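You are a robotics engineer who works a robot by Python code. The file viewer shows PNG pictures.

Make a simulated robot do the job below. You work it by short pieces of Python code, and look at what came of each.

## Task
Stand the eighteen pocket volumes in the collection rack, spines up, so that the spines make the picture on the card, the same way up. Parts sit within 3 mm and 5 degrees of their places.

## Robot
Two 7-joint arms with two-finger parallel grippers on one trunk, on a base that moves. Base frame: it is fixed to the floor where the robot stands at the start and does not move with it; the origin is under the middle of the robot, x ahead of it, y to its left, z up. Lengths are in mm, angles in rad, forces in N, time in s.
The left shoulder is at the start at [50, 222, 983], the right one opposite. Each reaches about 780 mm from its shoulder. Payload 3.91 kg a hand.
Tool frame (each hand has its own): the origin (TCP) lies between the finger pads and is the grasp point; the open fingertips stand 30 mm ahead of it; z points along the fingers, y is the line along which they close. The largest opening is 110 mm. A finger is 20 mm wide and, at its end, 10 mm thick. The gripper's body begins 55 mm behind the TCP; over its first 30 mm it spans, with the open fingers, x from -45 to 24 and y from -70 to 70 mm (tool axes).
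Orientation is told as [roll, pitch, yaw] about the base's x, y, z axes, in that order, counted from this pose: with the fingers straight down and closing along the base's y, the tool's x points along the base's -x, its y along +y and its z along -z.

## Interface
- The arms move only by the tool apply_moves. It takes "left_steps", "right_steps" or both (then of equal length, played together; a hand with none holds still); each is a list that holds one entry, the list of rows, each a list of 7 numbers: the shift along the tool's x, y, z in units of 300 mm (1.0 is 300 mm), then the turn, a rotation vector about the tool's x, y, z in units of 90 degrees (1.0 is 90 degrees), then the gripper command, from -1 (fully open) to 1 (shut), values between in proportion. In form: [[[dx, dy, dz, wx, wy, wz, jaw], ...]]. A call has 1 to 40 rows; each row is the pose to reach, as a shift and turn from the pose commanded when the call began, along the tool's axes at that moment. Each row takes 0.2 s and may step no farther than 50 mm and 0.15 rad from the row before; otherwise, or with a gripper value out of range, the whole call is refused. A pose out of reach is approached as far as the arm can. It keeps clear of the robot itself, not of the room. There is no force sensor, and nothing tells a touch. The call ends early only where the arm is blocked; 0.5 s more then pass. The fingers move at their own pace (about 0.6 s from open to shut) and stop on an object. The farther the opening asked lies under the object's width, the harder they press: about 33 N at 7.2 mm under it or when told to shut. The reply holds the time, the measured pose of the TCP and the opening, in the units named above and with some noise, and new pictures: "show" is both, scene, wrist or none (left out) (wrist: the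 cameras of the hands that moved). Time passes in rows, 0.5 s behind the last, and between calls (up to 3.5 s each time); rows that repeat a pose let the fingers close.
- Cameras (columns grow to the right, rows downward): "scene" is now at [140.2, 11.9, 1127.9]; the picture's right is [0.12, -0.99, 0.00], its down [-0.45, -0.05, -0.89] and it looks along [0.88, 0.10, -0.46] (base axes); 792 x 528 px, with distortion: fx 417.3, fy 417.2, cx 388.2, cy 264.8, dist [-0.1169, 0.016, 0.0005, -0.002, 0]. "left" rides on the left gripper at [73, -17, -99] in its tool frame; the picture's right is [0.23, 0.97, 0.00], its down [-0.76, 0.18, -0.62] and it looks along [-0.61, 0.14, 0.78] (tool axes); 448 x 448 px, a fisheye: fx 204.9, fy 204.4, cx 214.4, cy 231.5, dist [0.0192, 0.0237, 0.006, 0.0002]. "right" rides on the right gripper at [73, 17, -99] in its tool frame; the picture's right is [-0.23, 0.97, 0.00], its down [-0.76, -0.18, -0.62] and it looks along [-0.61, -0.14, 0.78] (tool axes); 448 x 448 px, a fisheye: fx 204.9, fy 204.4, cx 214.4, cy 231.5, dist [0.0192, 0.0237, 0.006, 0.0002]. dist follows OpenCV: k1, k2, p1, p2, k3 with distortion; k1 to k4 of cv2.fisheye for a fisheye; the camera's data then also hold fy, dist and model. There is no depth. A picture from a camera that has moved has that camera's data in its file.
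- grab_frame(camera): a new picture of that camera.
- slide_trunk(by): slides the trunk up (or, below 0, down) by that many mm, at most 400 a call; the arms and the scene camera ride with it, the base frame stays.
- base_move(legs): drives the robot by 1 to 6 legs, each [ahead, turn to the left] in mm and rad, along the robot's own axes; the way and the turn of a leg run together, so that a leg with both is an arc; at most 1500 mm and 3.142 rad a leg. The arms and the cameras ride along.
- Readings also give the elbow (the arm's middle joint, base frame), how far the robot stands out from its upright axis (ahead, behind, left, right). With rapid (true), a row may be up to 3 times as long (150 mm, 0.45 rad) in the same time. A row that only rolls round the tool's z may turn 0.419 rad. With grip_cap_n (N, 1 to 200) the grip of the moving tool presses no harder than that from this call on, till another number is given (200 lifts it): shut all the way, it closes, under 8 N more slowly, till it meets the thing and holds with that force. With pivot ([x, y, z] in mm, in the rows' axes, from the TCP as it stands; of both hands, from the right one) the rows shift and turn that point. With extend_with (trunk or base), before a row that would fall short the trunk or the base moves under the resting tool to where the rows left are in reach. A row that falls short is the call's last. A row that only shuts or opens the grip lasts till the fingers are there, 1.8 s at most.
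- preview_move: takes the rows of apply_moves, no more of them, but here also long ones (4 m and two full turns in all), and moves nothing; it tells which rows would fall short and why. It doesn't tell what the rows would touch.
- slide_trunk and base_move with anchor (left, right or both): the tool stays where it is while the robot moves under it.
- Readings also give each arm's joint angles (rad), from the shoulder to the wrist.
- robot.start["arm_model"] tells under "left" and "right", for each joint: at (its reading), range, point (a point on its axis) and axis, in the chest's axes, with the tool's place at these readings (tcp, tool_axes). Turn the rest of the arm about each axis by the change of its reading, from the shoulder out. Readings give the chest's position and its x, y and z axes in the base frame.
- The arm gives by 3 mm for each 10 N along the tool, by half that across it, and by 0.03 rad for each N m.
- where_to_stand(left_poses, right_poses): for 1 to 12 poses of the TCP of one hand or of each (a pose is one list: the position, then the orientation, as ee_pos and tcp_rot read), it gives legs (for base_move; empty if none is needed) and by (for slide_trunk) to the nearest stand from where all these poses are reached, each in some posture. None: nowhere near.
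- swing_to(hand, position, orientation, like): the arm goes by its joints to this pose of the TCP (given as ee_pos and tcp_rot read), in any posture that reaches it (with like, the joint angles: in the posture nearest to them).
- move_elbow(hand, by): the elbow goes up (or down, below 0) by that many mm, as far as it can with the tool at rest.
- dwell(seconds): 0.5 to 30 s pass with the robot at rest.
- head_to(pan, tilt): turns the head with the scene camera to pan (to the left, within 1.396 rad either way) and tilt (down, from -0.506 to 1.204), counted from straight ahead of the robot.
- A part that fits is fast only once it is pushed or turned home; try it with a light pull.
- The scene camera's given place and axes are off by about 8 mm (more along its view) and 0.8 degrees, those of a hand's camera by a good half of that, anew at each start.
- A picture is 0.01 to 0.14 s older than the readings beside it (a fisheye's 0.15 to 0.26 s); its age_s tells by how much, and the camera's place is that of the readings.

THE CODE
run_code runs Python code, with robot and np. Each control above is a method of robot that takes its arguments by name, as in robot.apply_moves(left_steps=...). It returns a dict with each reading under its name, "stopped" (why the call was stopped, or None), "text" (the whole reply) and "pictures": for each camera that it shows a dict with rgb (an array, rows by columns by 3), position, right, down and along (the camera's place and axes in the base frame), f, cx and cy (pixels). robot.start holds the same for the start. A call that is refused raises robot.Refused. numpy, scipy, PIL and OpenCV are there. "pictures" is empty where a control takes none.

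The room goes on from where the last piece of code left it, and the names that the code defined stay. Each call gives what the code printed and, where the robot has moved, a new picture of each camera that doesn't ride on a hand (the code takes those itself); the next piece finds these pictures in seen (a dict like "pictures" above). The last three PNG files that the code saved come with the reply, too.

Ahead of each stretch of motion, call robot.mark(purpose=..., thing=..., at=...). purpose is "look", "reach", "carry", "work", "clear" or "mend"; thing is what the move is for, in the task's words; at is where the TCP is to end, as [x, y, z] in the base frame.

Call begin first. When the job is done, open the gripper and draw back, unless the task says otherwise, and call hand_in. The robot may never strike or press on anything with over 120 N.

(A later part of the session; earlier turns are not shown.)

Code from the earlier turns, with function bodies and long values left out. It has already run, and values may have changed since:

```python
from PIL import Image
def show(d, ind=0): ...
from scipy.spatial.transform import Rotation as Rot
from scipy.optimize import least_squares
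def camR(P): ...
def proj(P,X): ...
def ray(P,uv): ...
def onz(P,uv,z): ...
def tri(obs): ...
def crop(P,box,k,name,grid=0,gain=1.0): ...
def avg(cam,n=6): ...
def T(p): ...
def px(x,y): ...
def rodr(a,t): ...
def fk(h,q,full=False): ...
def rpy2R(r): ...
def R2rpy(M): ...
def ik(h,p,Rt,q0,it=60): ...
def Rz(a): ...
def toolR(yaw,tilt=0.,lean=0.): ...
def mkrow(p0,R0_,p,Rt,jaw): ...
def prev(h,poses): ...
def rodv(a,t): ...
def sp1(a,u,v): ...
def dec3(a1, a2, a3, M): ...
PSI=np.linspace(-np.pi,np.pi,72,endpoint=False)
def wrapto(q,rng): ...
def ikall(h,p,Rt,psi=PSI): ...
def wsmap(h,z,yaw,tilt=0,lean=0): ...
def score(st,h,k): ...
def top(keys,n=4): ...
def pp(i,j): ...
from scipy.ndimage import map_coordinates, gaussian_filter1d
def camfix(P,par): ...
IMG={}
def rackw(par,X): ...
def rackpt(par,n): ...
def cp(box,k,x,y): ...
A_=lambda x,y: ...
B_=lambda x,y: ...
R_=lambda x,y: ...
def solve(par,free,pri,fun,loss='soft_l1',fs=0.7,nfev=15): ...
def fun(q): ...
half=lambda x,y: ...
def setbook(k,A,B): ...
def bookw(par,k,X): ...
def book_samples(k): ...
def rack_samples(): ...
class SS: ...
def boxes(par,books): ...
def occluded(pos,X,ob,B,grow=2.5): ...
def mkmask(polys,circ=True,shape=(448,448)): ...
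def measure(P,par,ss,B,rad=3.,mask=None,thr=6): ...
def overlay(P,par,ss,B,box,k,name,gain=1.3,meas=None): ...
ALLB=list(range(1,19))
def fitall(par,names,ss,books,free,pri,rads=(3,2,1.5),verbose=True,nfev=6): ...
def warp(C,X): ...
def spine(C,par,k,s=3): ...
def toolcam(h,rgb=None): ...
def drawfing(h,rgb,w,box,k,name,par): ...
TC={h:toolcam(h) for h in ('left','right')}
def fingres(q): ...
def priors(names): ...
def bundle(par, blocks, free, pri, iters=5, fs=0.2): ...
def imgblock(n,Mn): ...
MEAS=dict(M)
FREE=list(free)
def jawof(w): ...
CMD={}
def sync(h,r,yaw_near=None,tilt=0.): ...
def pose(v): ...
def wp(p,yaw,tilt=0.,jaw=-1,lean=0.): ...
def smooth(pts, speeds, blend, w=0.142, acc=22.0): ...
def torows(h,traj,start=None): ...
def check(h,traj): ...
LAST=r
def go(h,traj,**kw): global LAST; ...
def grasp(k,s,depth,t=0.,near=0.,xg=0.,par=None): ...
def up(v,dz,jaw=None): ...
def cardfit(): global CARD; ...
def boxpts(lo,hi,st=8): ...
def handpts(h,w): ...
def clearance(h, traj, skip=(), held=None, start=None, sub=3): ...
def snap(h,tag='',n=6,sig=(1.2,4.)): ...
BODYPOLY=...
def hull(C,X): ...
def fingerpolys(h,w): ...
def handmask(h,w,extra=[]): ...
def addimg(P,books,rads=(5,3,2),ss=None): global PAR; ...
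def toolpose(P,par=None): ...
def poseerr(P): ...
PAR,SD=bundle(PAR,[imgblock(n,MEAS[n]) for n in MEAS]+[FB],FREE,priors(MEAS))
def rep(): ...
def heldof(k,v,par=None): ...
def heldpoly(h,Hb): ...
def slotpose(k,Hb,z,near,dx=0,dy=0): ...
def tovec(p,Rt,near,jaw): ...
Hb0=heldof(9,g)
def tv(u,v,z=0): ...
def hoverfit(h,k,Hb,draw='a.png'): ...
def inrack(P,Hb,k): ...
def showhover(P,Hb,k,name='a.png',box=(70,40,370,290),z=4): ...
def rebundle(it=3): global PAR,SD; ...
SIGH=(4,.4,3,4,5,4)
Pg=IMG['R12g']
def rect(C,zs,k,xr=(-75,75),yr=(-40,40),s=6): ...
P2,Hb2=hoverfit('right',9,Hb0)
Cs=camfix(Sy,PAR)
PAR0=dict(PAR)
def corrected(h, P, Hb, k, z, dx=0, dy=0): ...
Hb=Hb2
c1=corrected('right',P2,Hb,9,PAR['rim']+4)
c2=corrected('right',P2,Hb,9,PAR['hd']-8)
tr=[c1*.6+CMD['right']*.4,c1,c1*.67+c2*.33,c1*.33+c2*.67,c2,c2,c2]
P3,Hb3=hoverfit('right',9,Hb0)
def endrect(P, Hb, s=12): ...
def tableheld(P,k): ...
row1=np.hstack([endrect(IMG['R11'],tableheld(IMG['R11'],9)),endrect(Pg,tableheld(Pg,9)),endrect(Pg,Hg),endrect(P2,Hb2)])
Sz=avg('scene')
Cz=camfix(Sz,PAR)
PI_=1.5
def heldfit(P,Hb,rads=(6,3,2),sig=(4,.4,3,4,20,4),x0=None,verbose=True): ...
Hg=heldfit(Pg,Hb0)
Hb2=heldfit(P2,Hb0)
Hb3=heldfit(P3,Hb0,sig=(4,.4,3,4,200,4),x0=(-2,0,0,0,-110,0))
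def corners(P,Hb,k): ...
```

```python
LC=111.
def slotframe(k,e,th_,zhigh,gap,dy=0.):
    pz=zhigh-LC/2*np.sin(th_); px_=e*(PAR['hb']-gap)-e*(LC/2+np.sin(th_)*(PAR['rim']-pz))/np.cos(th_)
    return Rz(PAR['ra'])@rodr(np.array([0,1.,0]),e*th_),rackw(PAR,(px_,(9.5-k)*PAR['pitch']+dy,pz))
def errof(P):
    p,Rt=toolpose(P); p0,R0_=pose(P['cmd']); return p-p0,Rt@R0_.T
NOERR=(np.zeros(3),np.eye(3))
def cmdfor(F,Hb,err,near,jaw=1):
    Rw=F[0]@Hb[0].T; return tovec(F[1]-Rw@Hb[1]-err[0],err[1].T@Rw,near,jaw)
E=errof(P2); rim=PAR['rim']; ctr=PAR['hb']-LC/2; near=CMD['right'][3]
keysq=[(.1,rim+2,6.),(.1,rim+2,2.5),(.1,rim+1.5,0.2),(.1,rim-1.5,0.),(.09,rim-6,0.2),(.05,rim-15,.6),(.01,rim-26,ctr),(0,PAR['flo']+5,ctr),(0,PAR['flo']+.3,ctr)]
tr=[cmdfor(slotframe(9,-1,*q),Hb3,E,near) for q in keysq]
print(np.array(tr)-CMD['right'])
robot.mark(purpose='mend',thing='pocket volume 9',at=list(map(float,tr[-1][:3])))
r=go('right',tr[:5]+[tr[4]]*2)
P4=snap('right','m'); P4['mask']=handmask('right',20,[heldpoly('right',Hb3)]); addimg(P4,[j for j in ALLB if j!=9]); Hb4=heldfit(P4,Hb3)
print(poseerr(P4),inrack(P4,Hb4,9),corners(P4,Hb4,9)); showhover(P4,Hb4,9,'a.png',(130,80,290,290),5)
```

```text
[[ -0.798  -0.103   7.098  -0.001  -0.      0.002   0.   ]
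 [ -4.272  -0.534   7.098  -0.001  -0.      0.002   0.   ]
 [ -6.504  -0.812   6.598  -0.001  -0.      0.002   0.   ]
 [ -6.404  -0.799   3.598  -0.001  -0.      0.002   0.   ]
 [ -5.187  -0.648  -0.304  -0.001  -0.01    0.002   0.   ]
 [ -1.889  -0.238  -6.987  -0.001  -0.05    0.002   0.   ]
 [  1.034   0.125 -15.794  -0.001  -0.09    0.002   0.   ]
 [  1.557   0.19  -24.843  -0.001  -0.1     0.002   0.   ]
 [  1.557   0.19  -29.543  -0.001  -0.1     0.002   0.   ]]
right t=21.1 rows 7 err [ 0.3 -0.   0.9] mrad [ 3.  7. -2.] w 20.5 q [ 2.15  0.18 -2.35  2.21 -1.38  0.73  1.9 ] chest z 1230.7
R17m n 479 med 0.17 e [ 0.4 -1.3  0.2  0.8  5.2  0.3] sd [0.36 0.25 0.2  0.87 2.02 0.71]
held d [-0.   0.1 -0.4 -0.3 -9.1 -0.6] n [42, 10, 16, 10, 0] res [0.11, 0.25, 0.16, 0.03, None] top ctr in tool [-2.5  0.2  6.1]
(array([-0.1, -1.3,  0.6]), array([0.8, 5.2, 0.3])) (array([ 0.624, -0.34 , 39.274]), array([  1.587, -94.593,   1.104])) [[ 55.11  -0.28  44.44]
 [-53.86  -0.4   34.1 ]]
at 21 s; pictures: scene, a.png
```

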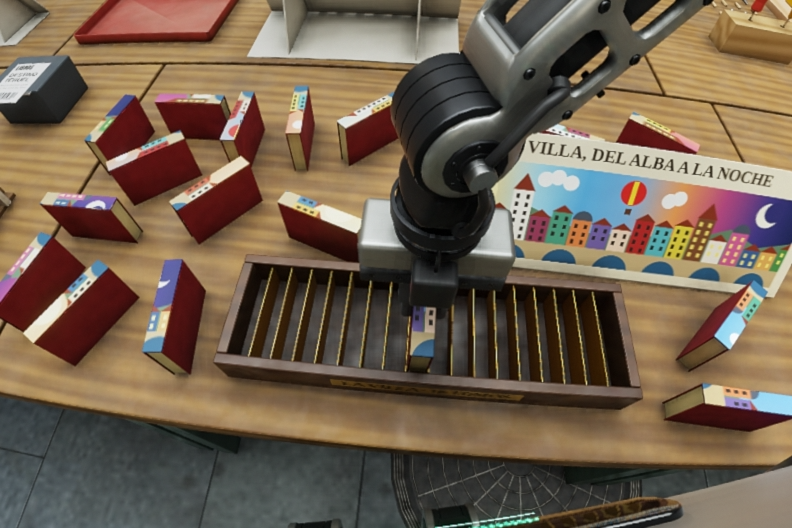

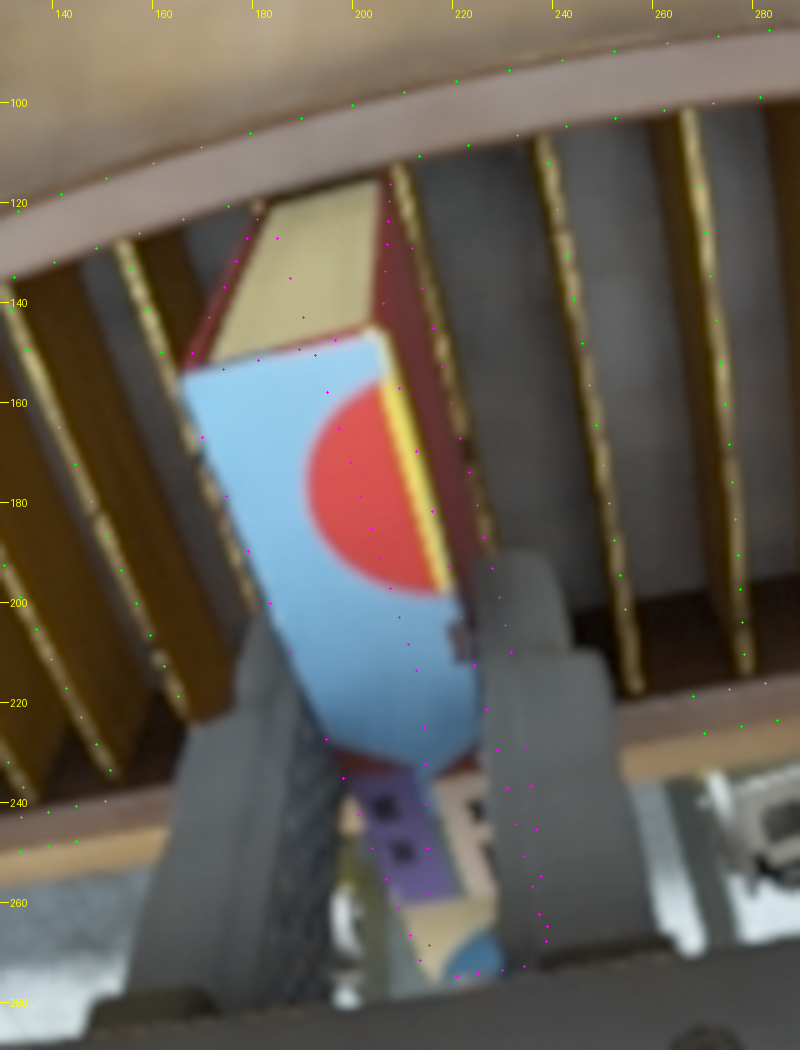

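```python
MEAS.pop('R17m')
tr=[cmdfor(slotframe(9,-1,*q),Hb4,E,near) for q in keysq[5:]]
robot.mark(purpose='carry',thing='pocket volume 9',at=list(map(float,tr[-1][:3])))
r=go('right',tr+[tr[-1]])
Pd=snap('right','d'); Pd['mask']=handmask('right',20,[heldpoly('right',Hb4)]); addimg(Pd,[j for j in ALLB if j!=9]); Hb5=heldfit(Pd,Hb4)
print(poseerr(Pd),inrack(Pd,Hb5,9),corners(Pd,Hb5,9)); MEAS.pop(Pd['name'])
robot.mark(purpose='clear',thing='pocket volume 9',at=list(map(float,up(tr[-1],60)[:3])))
r=go('right',[up(tr[-1],0,jawof(46))])
def setplaced(k):
    c=rackw(PAR,(0,(9.5-k)*PAR['pitch'],0)); PAR['b%d_x'%k],PAR['b%d_y'%k],PAR['b%d_a'%k],PAR['b%d_z'%k]=c[0],c[1],PAR['ra'],PAR['flo']
Pe=snap('right','o'); crop(Pe,(100,60,330,300),4,'a.png',20,1.4)
```

```text
right t=22.3 rows 5 err [-0.4  0.1  2. ] mrad [ 0.  3. -4.] w 20.5 q [ 1.97  0.26 -2.32  2.1  -1.37  0.8   1.77] chest z 1230.8
R18d n 433 med 0.14 e [ 0.7 -0.1  1.5 -3.9  4.3 -3.1] sd [0.24 0.21 0.19 0.77 1.7  0.75]
held d [ 0.2 -0.1  0.5 -2.5 -2.9 -0.2] n [44, 10, 13, 0, 0] res [0.12, 0.23, 0.3, None, None] top ctr in tool [-2.4  0.3  5.7]
(array([ 0.3, -0.2,  1.9]), array([-3.9,  4.3, -3.1])) (array([ 0.668,  0.011, 12.077]), array([-5.514,  1.318, -1.765])) [[ 55.4   -0.09  12.01]
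 [-54.06   0.11  12.15]]
right t=22.9 rows 1 err [0.7 0.9 1. ] mrad [-1.  4. -4.] w 45.8 q [ 1.97  0.26 -2.32  2.1  -1.36  0.81  1.77] chest z 1230.8
at 23 s; pictures: scene, a.png
```

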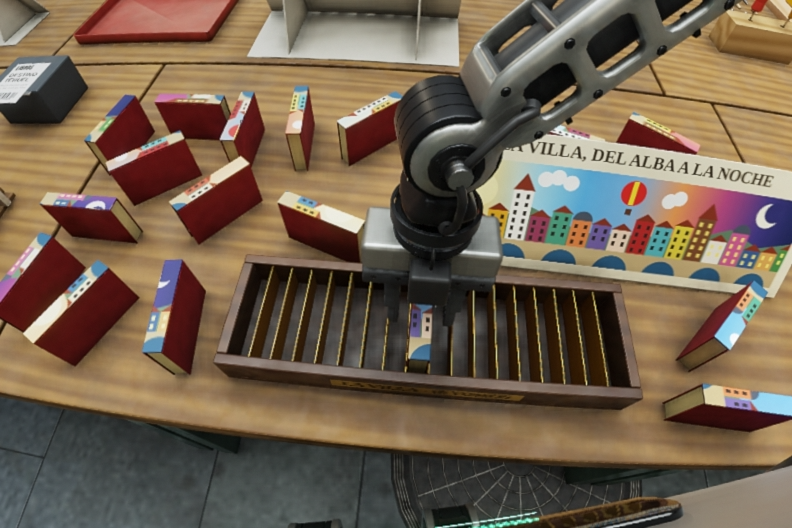

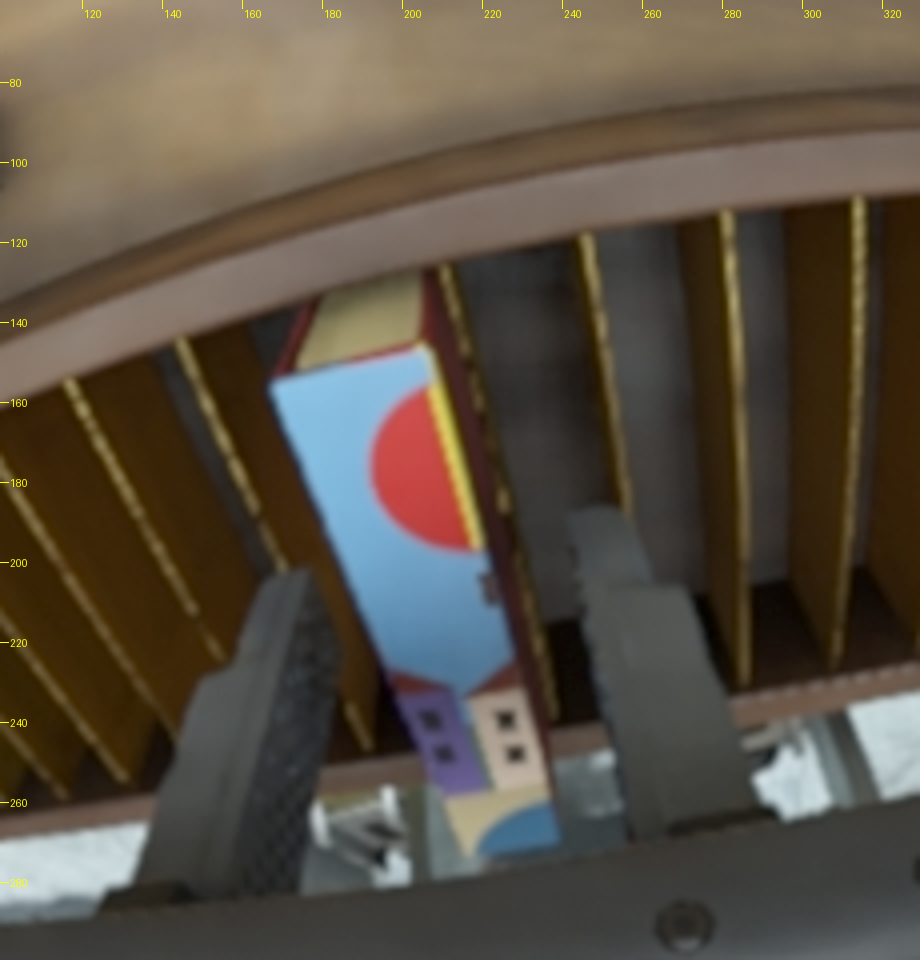

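```python
setplaced(9); PLACED=[9]
# older pictures keep the book's old place under a new id
def retire(k):
    for c in 'xya': 
        if 'b%d_%s'%(k,c) in FREE: FREE[FREE.index('b%d_%s'%(k,c))]='b%d_%s'%(k+100,c)
    for n in MEAS: MEAS[n][0].ob[MEAS[n][0].ob==k]=k+100
for c in 'xya': PAR['b109_'+c]=PAR0['b9_'+c]
retire(9)
def placed(k):
    for c in 'xya': PAR['b%d_%s'%(k+100,c)]=PAR['b%d_%s'%(k,c)]
    retire(k); setplaced(k); PLACED.append(k)
def seat(k):
    d=Rz(PAR['ra']).T@(bookw(PAR,k,(0,0,0))-rackw(PAR,(0,(9.5-k)*PAR['pitch'],0))); return d.round(2),round((PAR['b%d_a'%k]-PAR['ra'])*1e3,1)
def fitbook(P,k,rads=(4,2),keys='xyaz'):
    global PAR
    ss=SS([s for s in book_samples(k) if s[3] in('top','end')])
    for rad in rads:
        Mn=measure(P,PAR,ss,boxes(PAR,ALLB),rad); PAR,sd=bundle(PAR,[imgblock(P['name'],Mn)],['b%d_%s'%(k,c) for c in keys],{},iters=4,fs=.12*rad)
    return len(Mn[1])
Pe['mask']=handmask('right',46); addimg(Pe,ALLB,ss=SS(rack_samples())); print(fitbook(Pe,9),seat(9),poseerr(Pe))
ZT=lambda: PAR['zt']
def tipz(v): p,Rt=pose(v); return (p+30*Rt[:,2])[2]-PAR['zt']
def attip(v,z): return up(v,z-tipz(v))
def plan_pick(h,k,s,depth,near,t=0.,ztip=112,xg=0.,via=None):
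    g=grasp(k,s,depth,t,near,xg); c=CMD[h].copy(); c[6]=g[6]
    pts=[CMD[h]]; sp=[]; bl=[]
    if tipz(c)<ztip-5: pts.append(attip(c,ztip)); sp.append(45); bl.append((min(ztip-tipz(c)-20,ztip-88),70))
    if via is not None: pts.append(via); sp.append(48); bl.append((80,80))
    pts+= [attip(g,ztip),g]; sp+=[48,34]; bl.append((70,ztip-92))
    tr=smooth(pts,sp,bl); return g,tr+[g.copy(),up(g,0,1)]
g,tr=plan_pick('right',5,-1,24,-1.8,ztip=190)
print(len(tr),g,check('right',tr),clearance('right',tr,skip=(5,)))
```

```text
R19o n 364 med 0.12 e [ 2.   0.1  0.1 -3.1  4.7 -4. ] sd [0.27 0.24 0.22 0.88 1.97 0.88]
32 (array([0.47, 0.66, 7.18]), -1.8) (array([1.6, 0.2, 0.5]), array([-3.1,  4.7, -4. ]))
18 [969.443 -67.83  939.178  -1.77   -0.      0.      0.164] every row is in reach [(('hand', 9), (12.2, 1.0)), (('hand', -1), (23.0, 16.0)), (('hand', 0), (48.6, 0.3)), (('hand', 6), (68.8, 18.0))]
at 23 s; pictures: scene
```

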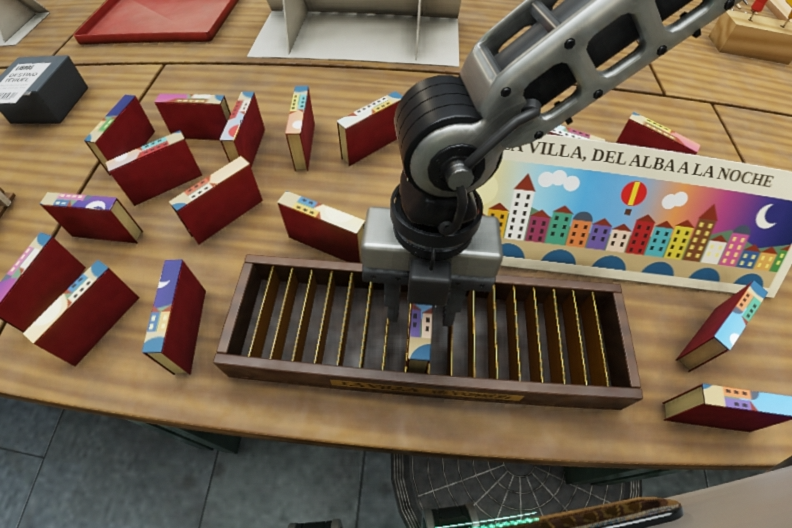

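```python
def mark(p,k,v): robot.mark(purpose=p,thing='pocket volume %d'%k,at=list(map(float,v[:3])))
TH=0.07
def hoverframe(k,e,zlow):
    # tilted, low corner at zlow, in line with the entry
    F=slotframe(k,e,TH,PAR['rim']+2,1.2); dz=zlow-(PAR['rim']+2-LC*np.sin(TH))
    return F[0],F[1]+[0,0,dz]
def has_nb(k): return (k-1 in PLACED) or (k+1 in PLACED)
ERR={'left':NOERR,'right':NOERR}
def plan_carry(h,k,Hb,near,zbot=104,off=(0,0),via=None,e=None):
    e=e or int(np.sign((Hb[0].T@(TC[h]['position']-Hb[1]))[0]))
    zlow=(PAR['flo']+PAR['H']+8) if has_nb(k) else PAR['rim']+8
    hov=cmdfor(hoverframe(k,e,zlow),Hb,ERR[h],near); g1=CMD[h].copy()
    a=up(g1,zbot); a[:3]+=tv(*off); b=up(hov,max(zbot-zlow,22))
    pts=[g1,a]+([] if via is None else [via])+[b,hov]
    tr=smooth(pts,[40]+[48]*(len(pts)-3)+[25],[(max(zbot-80,25) if zbot<150 else 45,60)]+([] if via is None else [(80,80)])+[(60,max(zbot-98,18))])
    return e,tr+[hov.copy()]*2
mark('reach',5,g); r=go('right',tr)
Hb0=heldof(5,g); Pg=snap('right','g'); Hg=heldfit(Pg,Hb0)
e,tr=plan_carry('right',5,Hg,-3.0,zbot=180)
print(e,len(tr),tr[-1],check('right',tr),clearance('right',tr,skip=(5,),held=Hg))
crop(Pg,(0,0,448,340),2,'a.png',0,1.3)
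```

```text
right t=27.0 rows 18 err [-0.8 -1.2  0. ] mrad [ 0.  0. -4.] w 20.1 q [ 1.67  0.66 -2.14  1.12 -1.26  1.15 -0.68] chest z 1227.8
held d [ 1.2 -0.1 -0.5 -4.2 17.   1.8] n [49, 10, 16, 7, 0] res [0.22, 0.13, 0.92, 0.3, None] top ctr in tool [1.4 0.  6.5]
1 20 [ 641.783  180.8   1000.203   -3.02    -0.053    0.004    1.   ] every row is in reach [(('book', 0), (8.3, 18.0)), (('book', 6), (25.0, 0.3)), (('hand', -1), (25.1, 0.3)), (('book', -1), (27.1, 9.0))]
at 27 s; pictures: scene, a.png
```

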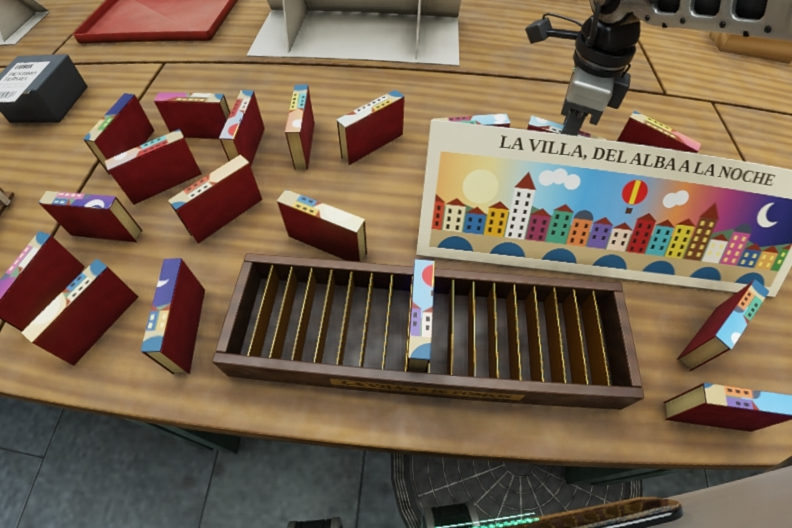

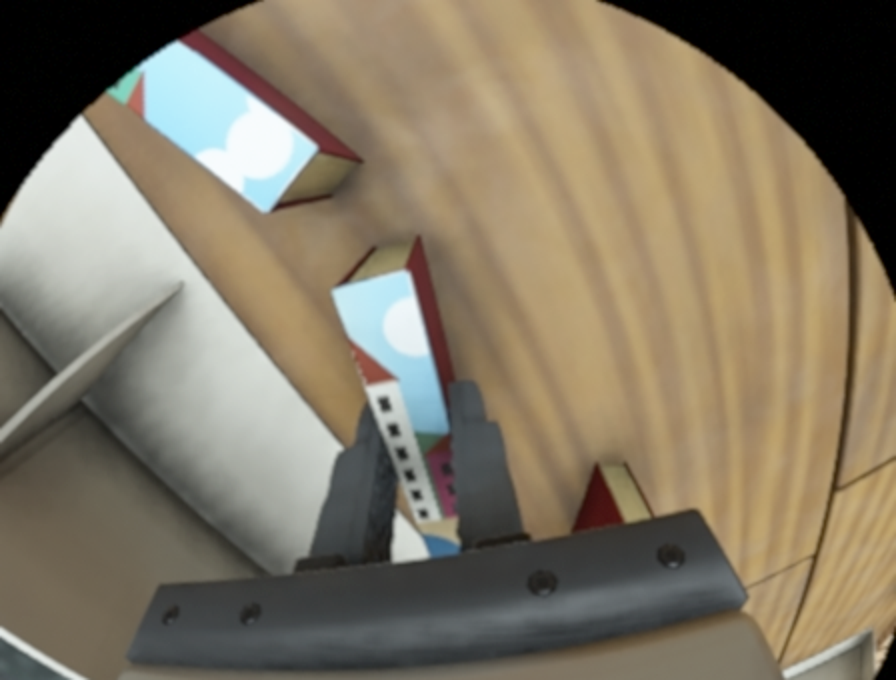

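```python
SG=(4,.4,3,3,2,3)
Hg=heldfit(Pg,Hb0,sig=SG)
e,tr=plan_carry('right',5,Hg,-3.0,zbot=180)
def hover(h,k,Hb,name='a.png'):
    P=snap(h,'h'); Hb=heldfit(P,Hb,sig=(2,.4,2,4,20,4))
    P['mask']=handmask(h,20,[heldpoly(h,Hb)]); addimg(P,[j for j in ALLB if j!=k]); print('true-cmd',poseerr(P))
    print('in slot',inrack(P,Hb,k),'corners',corners(P,Hb,k).tolist()); showhover(P,Hb,k,name,(90,70,340,290),4); return P,Hb
mark('carry',5,cmdfor(slotframe(5,e,0,PAR['flo'],ctr),Hg,NOERR,-3)); r=go('right',tr)
P,Hb=hover('right',5,Hg)
```

```text
held d [ 1.6 -0.  -0.7 -2.2  0.2  0.2] n [49, 10, 16, 5, 0] res [0.18, 0.13, 1.07, 1.66, None] top ctr in tool [1.6 0.  6.7]
right t=31.1 rows 20 err [-1.2  0.  -0.5] mrad [ 0. -3.  7.] w 20.1 q [ 2.09 -0.01 -2.19  1.89 -1.07  0.87  1.72] chest z 1230.2
held d [ 0.1 -0.1  0.2 -3.4  3.9  0.8] n [48, 10, 12, 10, 0] res [0.25, 0.09, 0.7, 0.05, None] top ctr in tool [1.7 0.1 6.4]
R21h n 519 med 0.18 e [-0.6  0.6 -0.1 -2.8  0.4  4.8] sd [0.35 0.22 0.21 0.69 1.86 0.69]
true-cmd (array([-0.7, -0.1, -0.1]), array([-2.8,  0.4,  4.8]))
in slot (array([-1.258, -0.619, 60.773]), array([-6.31 , 74.649,  5.607])) corners [[53.32, -0.33, 56.69], [-55.84, -0.91, 64.86]]
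at 31 s; pictures: scene, a.png
```

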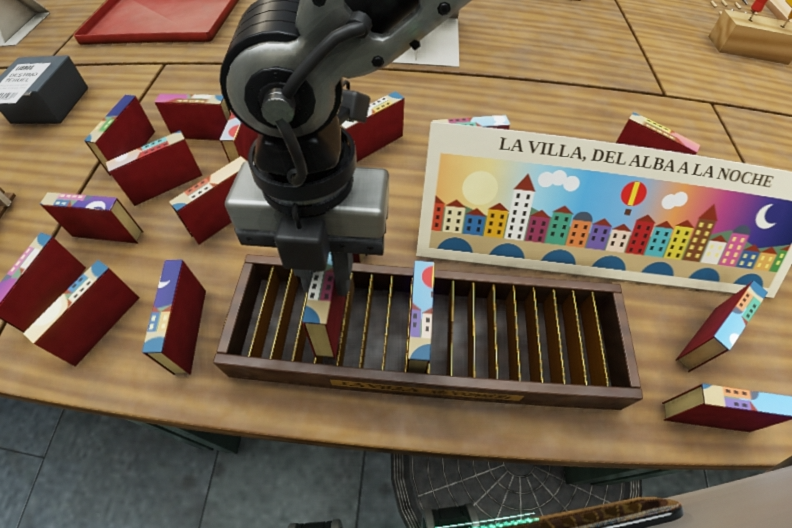

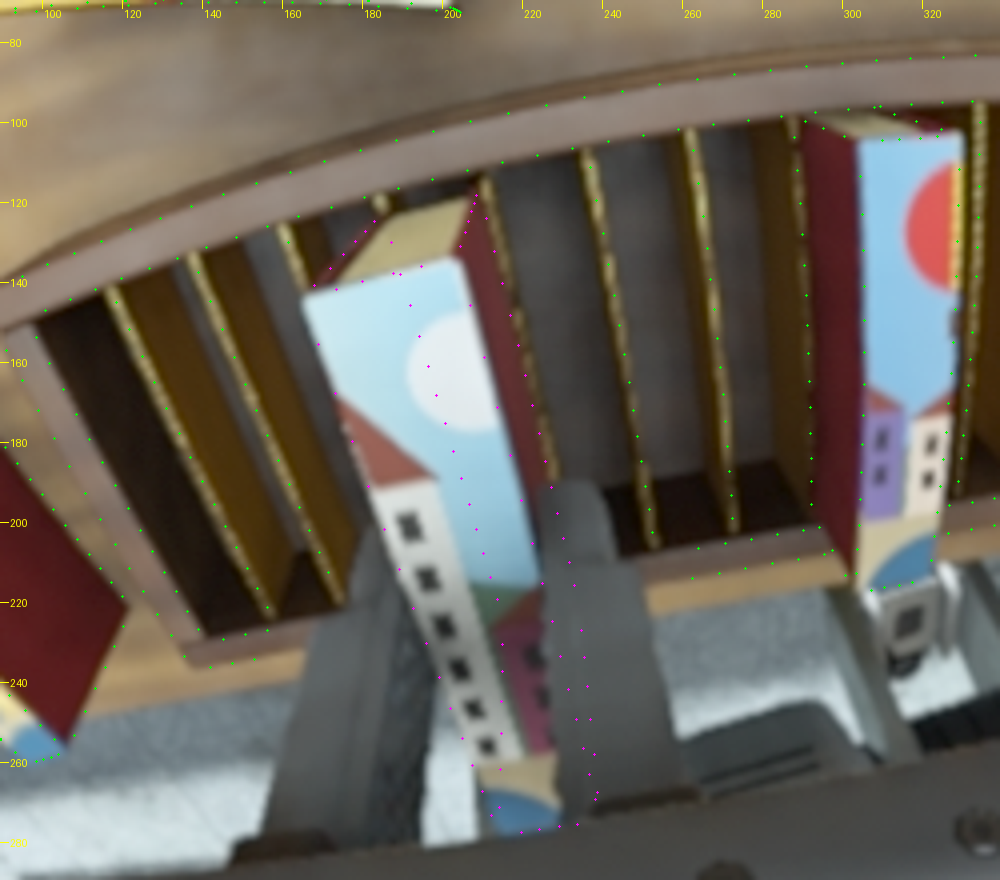

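```python
def hoverframe(k,e,zlow):
    F=slotframe(k,e,TH,PAR['rim']+7,2.4); dz=zlow-(PAR['rim']+7-LC*np.sin(TH))
    return F[0],F[1]+[0,0,dz]
def plan_insert(h,k,P,Hb,e,zend=None,dy=0.):
    E=errof(P); rim=PAR['rim']; ctr=PAR['hb']-LC/2; near=CMD[h][3]; zend=PAR['flo']-.3 if zend is None else zend
    z0=corners(P,Hb,k)[:,2].min(); Fs=[]
    lows=[rim+3.2] if z0<rim+15 else [z0-5]+list(np.linspace(z0-5,rim+3.2,4)[1:])
    for z in lows: F=hoverframe(k,e,z); Fs.append((F[0],F[1]+tv(0,dy)))
    q=[(TH,rim+7,2.4),(TH,rim+3.7,.7),(TH,rim+1,-.2),(TH,rim-3,-.2),(TH*.75,rim-9,.2)]
    q+=[(TH*.35,rim-19,.7),(0,rim-30,ctr),(0,zend+2.5,ctr),(0,zend,ctr)] if zend<14 else [(TH*.35,(rim-9+zend)/2,.7),(0,zend+1.5,ctr),(0,zend,ctr)]
    Fs+=[slotframe(k,e,*a,dy=dy) for a in q]
    return [cmdfor(F,Hb,E,near) for F in Fs]
def hover(h,k,Hb0,Hg,name='a.png',P=None):
    P=P or snap(h,'h'); d=Hb0[0].T@(Hg[1]-Hb0[1]); Hp=(Hb0[0],Hb0[1]+Hb0[0]@[d[0],0,d[2]])
    Hb=heldfit(P,Hp,sig=(2,.4,2,3,20,4))
    P['mask']=handmask(h,20,[heldpoly(h,Hb)]); addimg(P,[j for j in ALLB if j!=k]); print('true-cmd',poseerr(P))
    print('in slot',inrack(P,Hb,k),'corners',corners(P,Hb,k).tolist())
    if name: showhover(P,Hb,k,name,(90,70,340,290),4)
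    return P,Hb
P,Hb=hover('right',5,Hb0,Hg,None,P)
tr=plan_insert('right',5,P,Hb,e); print((np.array(tr)-CMD['right']).round(3))
r=go('right',tr)
def downcheck(h,k,Hb,name='a.png'):
    Pd=snap(h,'d'); Pd['mask']=handmask(h,20,[heldpoly(h,Hb)]); addimg(Pd,[j for j in ALLB if j!=k]); MEAS.pop(Pd['name'])
    H2=heldfit(Pd,Hb,sig=(2,.4,3,3,30,4)); print('true-cmd',poseerr(Pd),'corners',corners(Pd,H2,k).tolist())
    if name: showhover(Pd,H2,k,name,(90,70,340,290),3)
    return Pd,H2
Pd,H2=downcheck('right',5,Hb)
```

```text
held d [ 0.1 -0.1  0.1 -1.6  4.1  0.9] n [48, 10, 12, 10, 0] res [0.25, 0.08, 1.07, 0.04, None] top ctr in tool [1.7 0.1 6.5]
R21h n 519 med 0.18 e [-0.6  0.6 -0.1 -2.8  0.4  4.8] sd [0.35 0.22 0.21 0.69 1.86 0.69]
true-cmd (array([-0.7, -0.1, -0.1]), array([-2.8,  0.4,  4.8]))
in slot (array([-1.282, -0.297, 60.658]), array([-2.325, 74.572,  5.373])) corners [[53.3, -0.01, 56.58], [-55.86, -0.59, 64.74]]
[[ -0.36    0.059  -4.832  -0.005   0.005   0.002   0.   ]
 [ -0.36    0.059  -8.796  -0.005   0.005   0.002   0.   ]
 [  1.098   0.24  -12.096  -0.005   0.005   0.002   0.   ]
 [  1.803   0.327 -14.796  -0.005   0.005   0.002   0.   ]
 [  1.525   0.293 -18.796  -0.005   0.005   0.002   0.   ]
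 [ -0.353   0.06  -23.771  -0.005   0.022   0.002   0.   ]
 [ -2.902  -0.257 -32.18   -0.005   0.05    0.002   0.   ]
 [ -4.7    -0.48  -41.839  -0.006   0.075   0.002   0.   ]
 [ -4.7    -0.48  -50.217  -0.006   0.075   0.002   0.   ]
 [ -4.7    -0.48  -52.717  -0.006   0.075   0.002   0.   ]]
right t=33.6 rows 10 err [0.5 1.2 0.7] mrad [1. 2. 4.] w 20.1 q [ 2.02 -0.12 -2.29  1.89 -1.27  0.74  1.9 ] chest z 1230.4
R22d n 364 med 0.2 e [ 0.4  0.8  0.5 -4.   2.7  2.2] sd [0.29 0.18 0.2  0.73 1.98 0.81]
held d [ 0.2 -0.  -0.1 -0.  -9.3  0.5] n [49, 10, 16, 0, 0] res [0.17, 0.08, 0.07, None, None] top ctr in tool [1.8 0.1 6.6]
true-cmd (array([0.1, 0.2, 0.7]), array([-4. ,  2.7,  2.2])) corners [[56.17, -0.0, 8.91], [-53.3, 0.23, 8.16]]
at 34 s; pictures: scene, a.png
```

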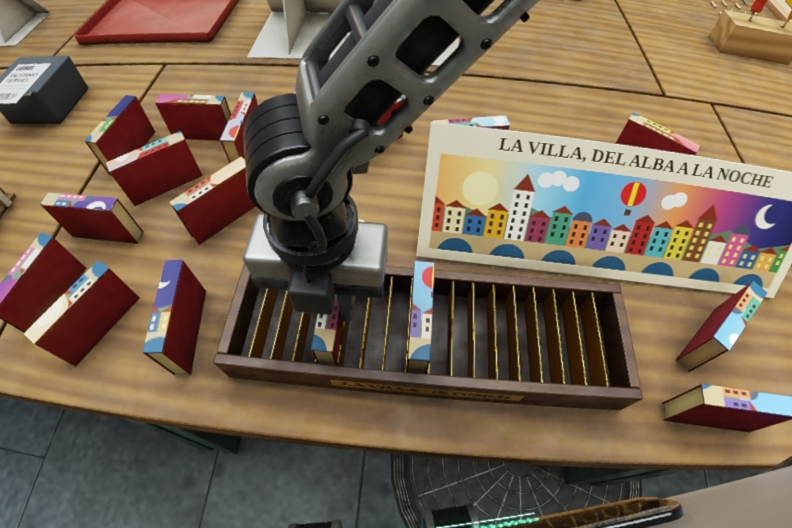

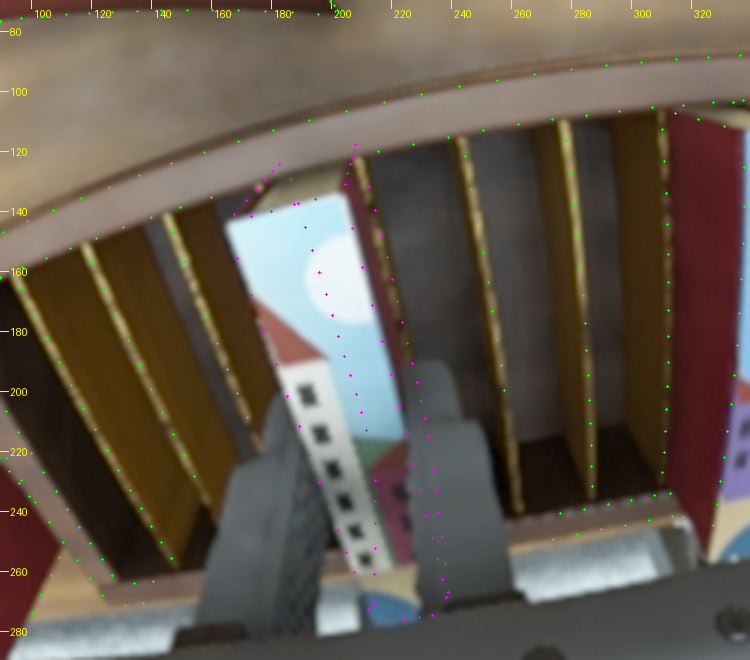

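```python
def release(h,k,w=46):
    mark('clear',k,attip(CMD[h],112)); r=go(h,[up(CMD[h],0,jawof(w))]); placed(k)
release('right',5)
g,tr=plan_pick('right',13,1,24,-2.0,t=0.14,ztip=190)
print(len(tr),g,check('right',tr),clearance('right',tr,skip=(13,)))
sv=CMD['right'].copy(); CMD['right']=tr[-1].copy(); e,tc=plan_carry('right',13,heldof(13,g),0.1,zbot=180); cl=clearance('right',tc,skip=(13,),held=heldof(13,g)); CMD['right']=sv
print(cl,check('right',tr+tc+[up(tc[-1],-50)]))
```

```text
right t=34.1 rows 1 err [0.8 1.1 0.7] mrad [1. 2. 4.] w 46.5 q [ 2.01 -0.11 -2.29  1.89 -1.27  0.74  1.9 ] chest z 1230.3
21 [1014.224 -224.593  938.885   -2.017    0.14     0.       0.164] every row is in reach [(('hand', 5), (12.3, 1.0)), (('hand', -1), (37.0, 11.0)), (('hand', 9), (47.0, 0.3)), (('hand', 0), (47.7, 0.3))]
[(('book', 0), (8.6, 26.0)), (('book', -1), (27.9, 10.3)), (('hand', -1), (39.5, 0.3)), (('hand', 9), (69.8, 24.0))] right hand would fall short: row 36, 37, 38, 39, 40 (row 36: joint 3, 7 at its end (1 is at the shoulder); short by 8.0 mm and 1.623 rad; another posture of the arm reaches the last pose; with extend_with the robot looks for a place from which the rows are in reach)
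at 34 s; pictures: scene
```

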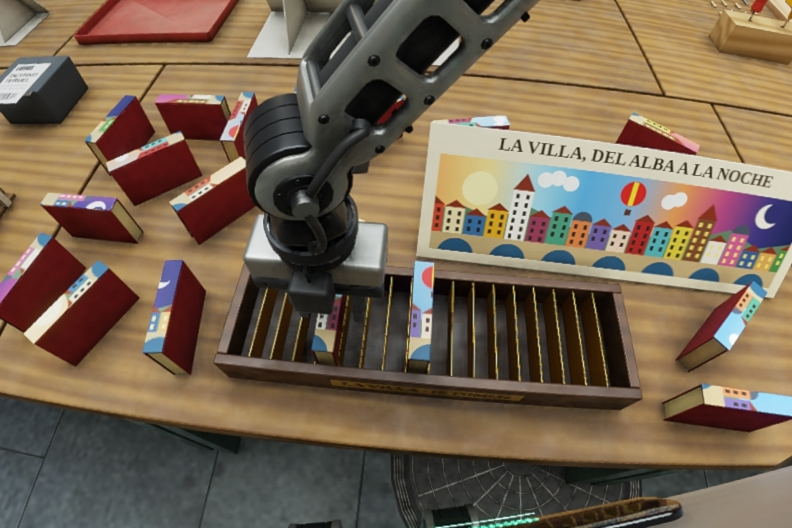

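```python
def chestT(r=None):
    r=r or LAST; return np.array(r['chest position']),np.array(r['chest axes']).T
def inchest(v,ch=None):
    c,Rc=ch or chestT(); p,Rt=pose(v); return Rc.T@(p-c),Rc.T@Rt
def postures(h,v,ch=None,step=2):
    Q,mar,el=ikall(h,*inchest(v,ch),PSI[::step]); ps=np.tile(PSI[::step],4)
    for i in np.where((mar>0.05)&(Q[:,1]<1.5)&(Q[:,5]>0))[0]: print('  psi %4d'%np.degrees(ps[i]),Q[i].round(2),'mar %.2f'%mar[i],'elbow',el[i].round())
def simpath(h,traj,q0=None,ch=None,every=3):
    q=np.array(LAST[h+'_joint angles'] if q0 is None else q0); out=[]
    for i,v in enumerate(traj):
        q,ep,er=ik(h,*inchest(v,ch),q); out.append(q)
        if every and (i%every==0 or i==len(traj)-1): print(i,q.round(2),round(ep,1),round(er,3),'elbow',fk(h,q,True)[2][3].round())
    return out
for n,v in (('now',CMD['right']),('pick',g),('hover',tc[-1]),('down',up(tc[-1],-50))): print(n); postures('right',v)
simpath('right',tr+tc+[up(tc[-1],-50)],every=4);
```

```text
now
  psi   20 [ 2.23 -0.34 -2.47  1.9  -0.83  0.47  1.64] mar 0.07 elbow [ 278. -113.  158.]
  psi   29 [ 2.14 -0.23 -2.39  1.9  -1.07  0.58  1.81] mar 0.17 elbow [ 300. -141.  142.]
  psi   40 [ 2.04 -0.13 -2.31  1.9  -1.25  0.72  1.9 ] mar 0.26 elbow [ 318. -169.  120.]
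  psi   49 [ 1.93 -0.04 -2.21  1.9  -1.38  0.86  1.95] mar 0.35 elbow [ 332. -194.   93.]
  psi   59 [ 1.81  0.04 -2.11  1.9  -1.5   1.    1.98] mar 0.44 elbow [ 342. -216.   62.]
  psi   69 [ 1.69  0.1  -1.99  1.9  -1.6   1.14  1.98] mar 0.50 elbow [ 347. -234.   27.]
  psi   80 [ 1.56  0.15 -1.87  1.9  -1.69  1.29  1.97] mar 0.55 elbow [ 347. -248.  -10.]
  psi   90 [ 1.42  0.18 -1.75  1.9  -1.79  1.43  1.95] mar 0.58 elbow [ 342. -257.  -48.]
  psi   99 [ 1.28  0.2  -1.61  1.9  -1.88  1.57  1.91] mar 0.44 elbow [ 333. -261.  -86.]
  psi  109 [ 1.14  0.2  -1.48  1.9  -1.98  1.7   1.86] mar 0.31 elbow [ 319. -260. -123.]
  psi  120 [ 0.99  0.17 -1.35  1.9  -2.09  1.83  1.79] mar 0.18 elbow [ 301. -254. -158.]
  psi  130 [ 0.86  0.13 -1.23  1.9  -2.22  1.95  1.71] mar 0.06 elbow [ 280. -244. -189.]
pick
  psi -150 [ 1.05  0.27  0.75  0.76  2.76  1.71 -1.5 ] mar 0.10 elbow [ 302. -314. -129.]
  psi -140 [ 1.09  0.23  0.9   0.76  2.59  1.68 -1.56] mar 0.27 elbow [ 310. -304. -121.]
  psi -130 [ 1.15  0.19  1.05  0.76  2.43  1.64 -1.61] mar 0.36 elbow [ 318. -295. -110.]
  psi -120 [ 1.21  0.16  1.2   0.76  2.26  1.6  -1.66] mar 0.41 elbow [ 324. -289.  -97.]
  psi -110 [ 1.27  0.14  1.36  0.76  2.1   1.54 -1.69] mar 0.46 elbow [ 330. -284.  -83.]
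  psi -100 [ 1.33  0.14  1.51  0.76  1.94  1.48 -1.72] mar 0.52 elbow [ 334. -282.  -68.]
  psi  -90 [ 1.4   0.14  1.66  0.76  1.78  1.42 -1.74] mar 0.54 elbow [ 337. -282.  -53.]
  psi  -80 [ 1.46  0.15  1.82  0.76  1.62  1.36 -1.75] mar 0.55 elbow [ 339. -285.  -37.]
  psi  -70 [ 1.52  0.17  1.97  0.76  1.46  1.29 -1.75] mar 0.57 elbow [ 340. -290.  -22.]
  psi  -60 [ 1.58  0.2   2.12  0.76  1.29  1.23 -1.73] mar 0.44 elbow [ 339. -297.   -8.]
  psi  -49 [ 1.63  0.23  2.27  0.76  1.12  1.16 -1.71] mar 0.29 elbow [ 336. -306.    4.]
  psi  -40 [ 1.68  0.28  2.42  0.76  0.95  1.11 -1.67] mar 0.14 elbow [ 332. -317.   15.]
  psi   49 [ 1.66  0.8  -2.35  0.76 -0.84  1.08 -1.06] mar 0.22 elbow [ 268. -426.    4.]
  psi   59 [ 1.58  0.84 -2.13  0.76 -1.02  1.13 -1.02] mar 0.43 elbow [ 261. -433.   -8.]
  psi   69 [ 1.49  0.87 -1.9   0.76 -1.19  1.19 -0.99] mar 0.66 elbow [ 255. -437.  -22.]
  psi   80 [ 1.4   0.88 -1.67  0.76 -1.36  1.25 -0.97] mar 0.76 elbow [ 251. -439.  -37.]
  psi   90 [ 1.3   0.88 -1.43  0.76 -1.53  1.32 -0.96] mar 0.69 elbow [ 248. -439.  -53.]
  psi   99 [ 1.2   0.86 -1.19  0.76 -1.69  1.38 -0.96] mar 0.62 elbow [ 246. -436.  -68.]
  psi  109 [ 1.12  0.83 -0.96  0.76 -1.85  1.45 -0.97] mar 0.56 elbow [ 246. -432.  -83.]
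  psi  120 [ 1.05  0.79 -0.75  0.76 -2.01  1.51 -0.99] mar 0.50 elbow [ 247. -424.  -97.]
  psi  130 [ 0.99  0.74 -0.55  0.76 -2.17  1.57 -1.03] mar 0.44 elbow [ 249. -415. -110.]
  psi  140 [ 0.96  0.68 -0.36  0.76 -2.33  1.62 -1.07] mar 0.39 elbow [ 253. -405. -121.]
  psi  149 [ 0.93  0.62 -0.19  0.76 -2.49  1.66 -1.12] mar 0.35 elbow [ 258. -393. -129.]
  psi  159 [ 0.93  0.56 -0.02  0.76 -2.66  1.7  -1.17] mar 0.20 elbow [ 264. -380. -136.]
hover
  psi   49 [ 2.24  0.59 -2.47  2.39 -1.4   0.85 -1.49] mar 0.09 elbow [ 259. -377.  146.]
  psi   59 [ 2.1   0.71 -2.32  2.39 -1.48  1.02 -1.46] mar 0.24 elbow [ 260. -404.  108.]
  psi   69 [ 1.93  0.8  -2.13  2.39 -1.54  1.18 -1.45] mar 0.43 elbow [ 258. -425.   67.]
  psi   80 [ 1.71  0.87 -1.9   2.39 -1.6   1.34 -1.45] mar 0.66 elbow [ 254. -438.   23.]
  psi   90 [ 1.46  0.9  -1.64  2.39 -1.66  1.51 -1.46] mar 0.50 elbow [ 248. -444.  -22.]
  psi   99 [ 1.21  0.89 -1.37  2.39 -1.71  1.67 -1.48] mar 0.34 elbow [ 240. -442.  -68.]
  psi  109 [ 0.97  0.84 -1.12  2.39 -1.78  1.83 -1.51] mar 0.17 elbow [ 230. -432. -112.]
down
  psi   49 [ 2.06  0.55 -2.51  2.34 -1.62  0.8  -1.37] mar 0.06 elbow [ 287. -367.  109.]
  psi   59 [ 1.94  0.67 -2.36  2.34 -1.67  0.96 -1.38] mar 0.20 elbow [ 281. -396.   74.]
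  psi   69 [ 1.78  0.77 -2.18  2.34 -1.72  1.12 -1.41] mar 0.38 elbow [ 272. -418.   35.]
  psi   80 [ 1.58  0.85 -1.96  2.34 -1.77  1.28 -1.44] mar 0.60 elbow [ 261. -433.   -6.]
  psi   90 [ 1.34  0.89 -1.71  2.34 -1.83  1.44 -1.48] mar 0.57 elbow [ 246. -441.  -49.]
  psi   99 [ 1.09  0.89 -1.44  2.34 -1.89  1.6  -1.52] mar 0.41 elbow [ 230. -441.  -92.]
  psi  109 [ 0.85  0.85 -1.18  2.34 -1.96  1.75 -1.58] mar 0.26 elbow [ 213. -434. -133.]
  psi  120 [ 0.65  0.77 -0.96  2.34 -2.04  1.9  -1.65] mar 0.11 elbow [ 194. -419. -172.]
0 [ 2.05 -0.09 -2.26  1.91 -1.24  0.77  1.9 ] 0.0 0.0 elbow [ 318. -180.  124.]
4 [ 2.25  0.32 -2.14  2.03 -1.1   1.05  1.45] 0.0 0.0 elbow [ 281. -300.  172.]
8 [ 2.24  0.81 -2.29  1.93 -1.25  1.18  0.62] 0.0 0.0 elbow [ 228. -427.  124.]
12 [ 2.12  0.98 -2.28  1.4  -1.19  1.28 -0.36] 0.0 0.0 elbow [ 208. -462.   82.]
16 [ 1.73  0.87 -2.2   0.83 -1.02  1.19 -0.98] 0.1 0.0 elbow [ 254. -439.   20.]
20 [ 1.6   0.83 -2.18  0.76 -0.98  1.12 -1.03] 0.0 0.0 elbow [ 262. -431.   -5.]
24 [ 1.91  0.88 -2.21  0.86 -1.05  1.35 -0.95] 0.0 0.0 elbow [ 244. -442.   55.]
28 [ 2.17  1.03 -2.21  1.34 -1.15  1.47 -1.07] 0.0 0.0 elbow [ 194. -470.   83.]
32 [ 2.25  1.12 -2.17  1.78 -1.19  1.51 -1.26] 0.0 0.0 elbow [ 170. -482.   83.]
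36 [ 2.28  1.07 -2.1   2.11 -1.16  1.49 -1.44] 0.0 0.0 elbow [ 177. -475.   95.]
40 [ 2.2   0.87 -2.02  2.36 -1.18  1.33 -1.55] 0.0 0.0 elbow [ 221. -439.  114.]
44 [ 1.98  0.78 -2.19  2.39 -1.52  1.14 -1.45] 0.0 0.0 elbow [ 259. -420.   78.]
47 [ 1.85  0.73 -2.27  2.34 -1.7   1.05 -1.4 ] 0.0 0.0 elbow [ 276. -409.   52.]
at 34 s; pictures: none, as the robot has not moved
```

```python
def dry(h,k,s,depth,near,t,nearp,e=None,ztip=112,zbot=104,off=(0,0),via=None,viap=None,xg=0.,cl=True):
    g,tr=plan_pick(h,k,s,depth,near,t=t,ztip=ztip,via=viap,xg=xg); Hh=heldof(k,g); c1=clearance(h,tr,skip=(k,))[:3] if cl else ''
    sv=CMD[h].copy(); CMD[h]=tr[-1].copy()
    try:
        e,tc=plan_carry(h,k,Hh,nearp,zbot=zbot,off=off,via=via,e=e); c2=clearance(h,tc,skip=(k,),held=Hh)[:3] if cl else ''
    finally: CMD[h]=sv
    dn=cmdfor(slotframe(k,e,0,PAR['flo']+(16 if has_nb(k) else 0),ctr),Hh,NOERR,nearp)
    full=tr[:-2][::2]+[g]+tc[:-2][::2]+[tc[-1],dn]
    print(k,'s',s,'t',t,'e',e,'rows',len(tr),len(tc),'|',check(h,full)[:170],'(pick row %d of %d)'%(len(tr[:-2][::2])+1,len(full)))
    if cl: print('   ',c1,c2)
    return g,tr
for s_,near_,t_,np_,e_ in [(1,-2,.14,.1,1),(1,-2,.26,.1,-1),(1,-2,.26,.1,1),(-1,-5.2,.14,-3,1)]:
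    dry('right',13,s_,24,near_,t_,np_,e_,190,180,cl=False)
```

```text
13 s 1 t 0.14 e 1 rows 21 26 | right hand would fall short: row 23, 24, 25 (row 23: joint 3, 7 at its end (1 is at the shoulder); short by 13.0 mm and 1.553 rad; another posture of the arm reaches the  (pick row 11 of 25)
13 s 1 t 0.26 e -1 rows 21 26 | right hand would fall short: row 23, 24, 25 (row 23: joint 3, 7 at its end (1 is at the shoulder); short by 14.0 mm and 1.588 rad; another posture of the arm reaches the  (pick row 11 of 25)
13 s 1 t 0.26 e 1 rows 21 26 | right hand would fall short: row 23, 24, 25 (row 23: joint 3, 7 at its end (1 is at the shoulder); short by 12.0 mm and 1.431 rad; another posture of the arm reaches the  (pick row 11 of 25)
13 s -1 t 0.14 e 1 rows 24 26 | every row is in reach (pick row 12 of 26)
at 34 s; pictures: scene
```

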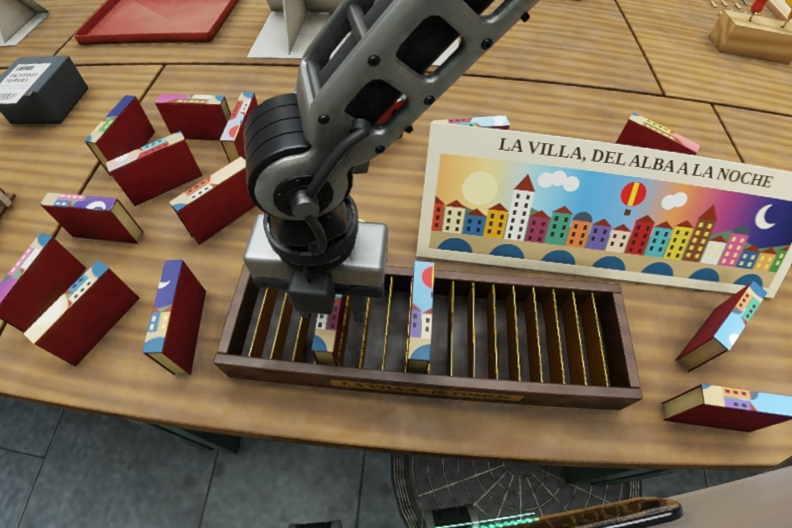

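```python
def torows(h,traj,start=None):
    p0,R0_=pose(CMD[h] if start is None else start); rows=[]; pv=np.zeros(3)
    for v in traj:
        row=mkrow(p0,R0_,*pose(v),float(np.clip(v[6],-1,1))); rv=np.array(row[3:6]); n=np.linalg.norm(rv)
        if n>1e-6:
            alt=rv*(1-4/n)
            if np.linalg.norm(alt-pv)<np.linalg.norm(rv-pv): rv=alt
        row[3:6]=list(map(float,rv)); pv=rv; rows.append(row)
    return rows
g,tr=dry('right',13,1,24,-2,.14,.1,None,190,180)
```

```text
13 s 1 t 0.14 e -1 rows 21 26 | every row is in reach (pick row 11 of 25)
    [(('hand', 5), (12.3, 1.0)), (('hand', -1), (37.0, 11.0)), (('hand', 9), (47.0, 0.3))] [(('book', 0), (8.6, 26.0)), (('book', -1), (27.9, 10.3)), (('hand', -1), (39.5, 0.3))]
at 34 s; pictures: scene
```

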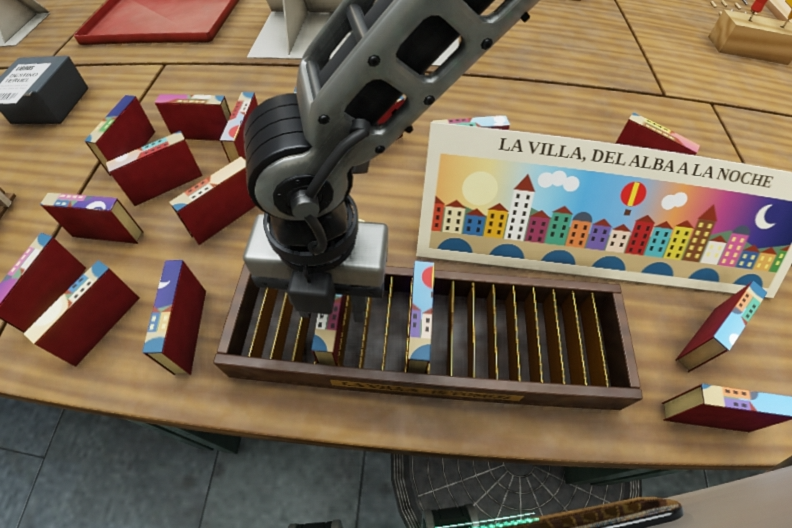

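```python
def pickcarry(h,k,s,depth,near,t,nearp,e=None,ztip=112,zbot=104,off=(0,0),via=None,viap=None,xg=0.,minc=9):
    global g,Hb0,Hg,Pg,P,Hb,E_
    g,tr=plan_pick(h,k,s,depth,near,t=t,ztip=ztip,via=viap,xg=xg)
    c=clearance(h,tr,skip=(k,)); tx=check(h,tr)
    assert 'every row' in tx and c[0][1][0]>minc,(tx,c)
    mark('reach',k,g); r=go(h,tr)
    assert 17<r[h+'_gripper_width']<23,r['text']
    Hb0=heldof(k,g); Pg=snap(h,'g'); Hg=heldfit(Pg,Hb0,sig=SG)
    carry(h,k,nearp,e,zbot,off,via,minc)
def carry(h,k,nearp,e=None,zbot=104,off=(0,0),via=None,minc=9):
    global P,Hb,E_
    Hp=(Hb0[0],Hb0[1]+Hb0[0]@((Hb0[0].T@(Hg[1]-Hb0[1]))*[1,0,1]))
    E_,tr=plan_carry(h,k,Hp,nearp,zbot=zbot,off=off,via=via,e=e)
    c=clearance(h,tr,skip=(k,),held=Hp); tx=check(h,tr)
    assert 'every row' in tx and c[0][1][0]>min(minc,6),(tx,c)
    mark('carry',k,cmdfor(slotframe(k,E_,0,PAR['flo'],ctr),Hp,NOERR,nearp)); r=go(h,tr)
    P,Hb=hover(h,k,Hb0,Hg)
dry('right',13,-1,24,-5.2,.12,-3,None,190,180)
pickcarry('right',13,-1,24,-5.2,.12,-3,None,190,180)
```

```text
13 s -1 t 0.12 e 1 rows 24 26 | every row is in reach (pick row 12 of 26)
    [(('hand', 5), (12.3, 1.0)), (('hand', -1), (37.1, 13.0)), (('hand', 9), (47.0, 0.3))] [(('book', 0), (8.6, 26.0)), (('book', -1), (27.9, 12.3)), (('hand', -1), (43.4, 0.3))]
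right t=39.6 rows 24 err [ 0.  -0.2  0.1] mrad [ 3. -0. -3.] w 20.2 q [ 1.56  0.83 -2.1   0.75 -1.05  1.15  2.14] chest z 1232.6
held d [-0.9  0.1 -1.  -0.4  0.2 -1.3] n [49, 10, 16, 0, 0] res [0.31, 0.08, 0.07, None, None] top ctr in tool [-3.6 -0.1  7.2]
right t=44.9 rows 26 err [0.8 1.7 1.1] mrad [-1. -0.  3.] w 20.2 q [ 1.9   0.8  -2.12  2.26 -1.38  1.2   1.52] chest z 1233.2
held d [ 0.  -0.1 -0.1 -0.8  0.3 -1.5] n [46, 10, 16, 10, 0] res [0.16, 0.08, 1.79, 0.03, None] top ctr in tool [-3.6  0.1  7.4]
R24h n 505 med 0.22 e [ 2.5  1.1  0.3 -2.3  1.1  1. ] sd [0.35 0.26 0.27 0.79 1.95 0.67]
true-cmd (array([2.4, 0.8, 0.4]), array([-2.3,  1.1,  1. ]))
in slot (array([ 1.055,  0.198, 60.877]), array([-3.061, 71.694, -0.56 ])) corners [[55.65, 0.16, 56.96], [-53.54, 0.23, 64.8]]
at 45 s; pictures: scene, a.png
```

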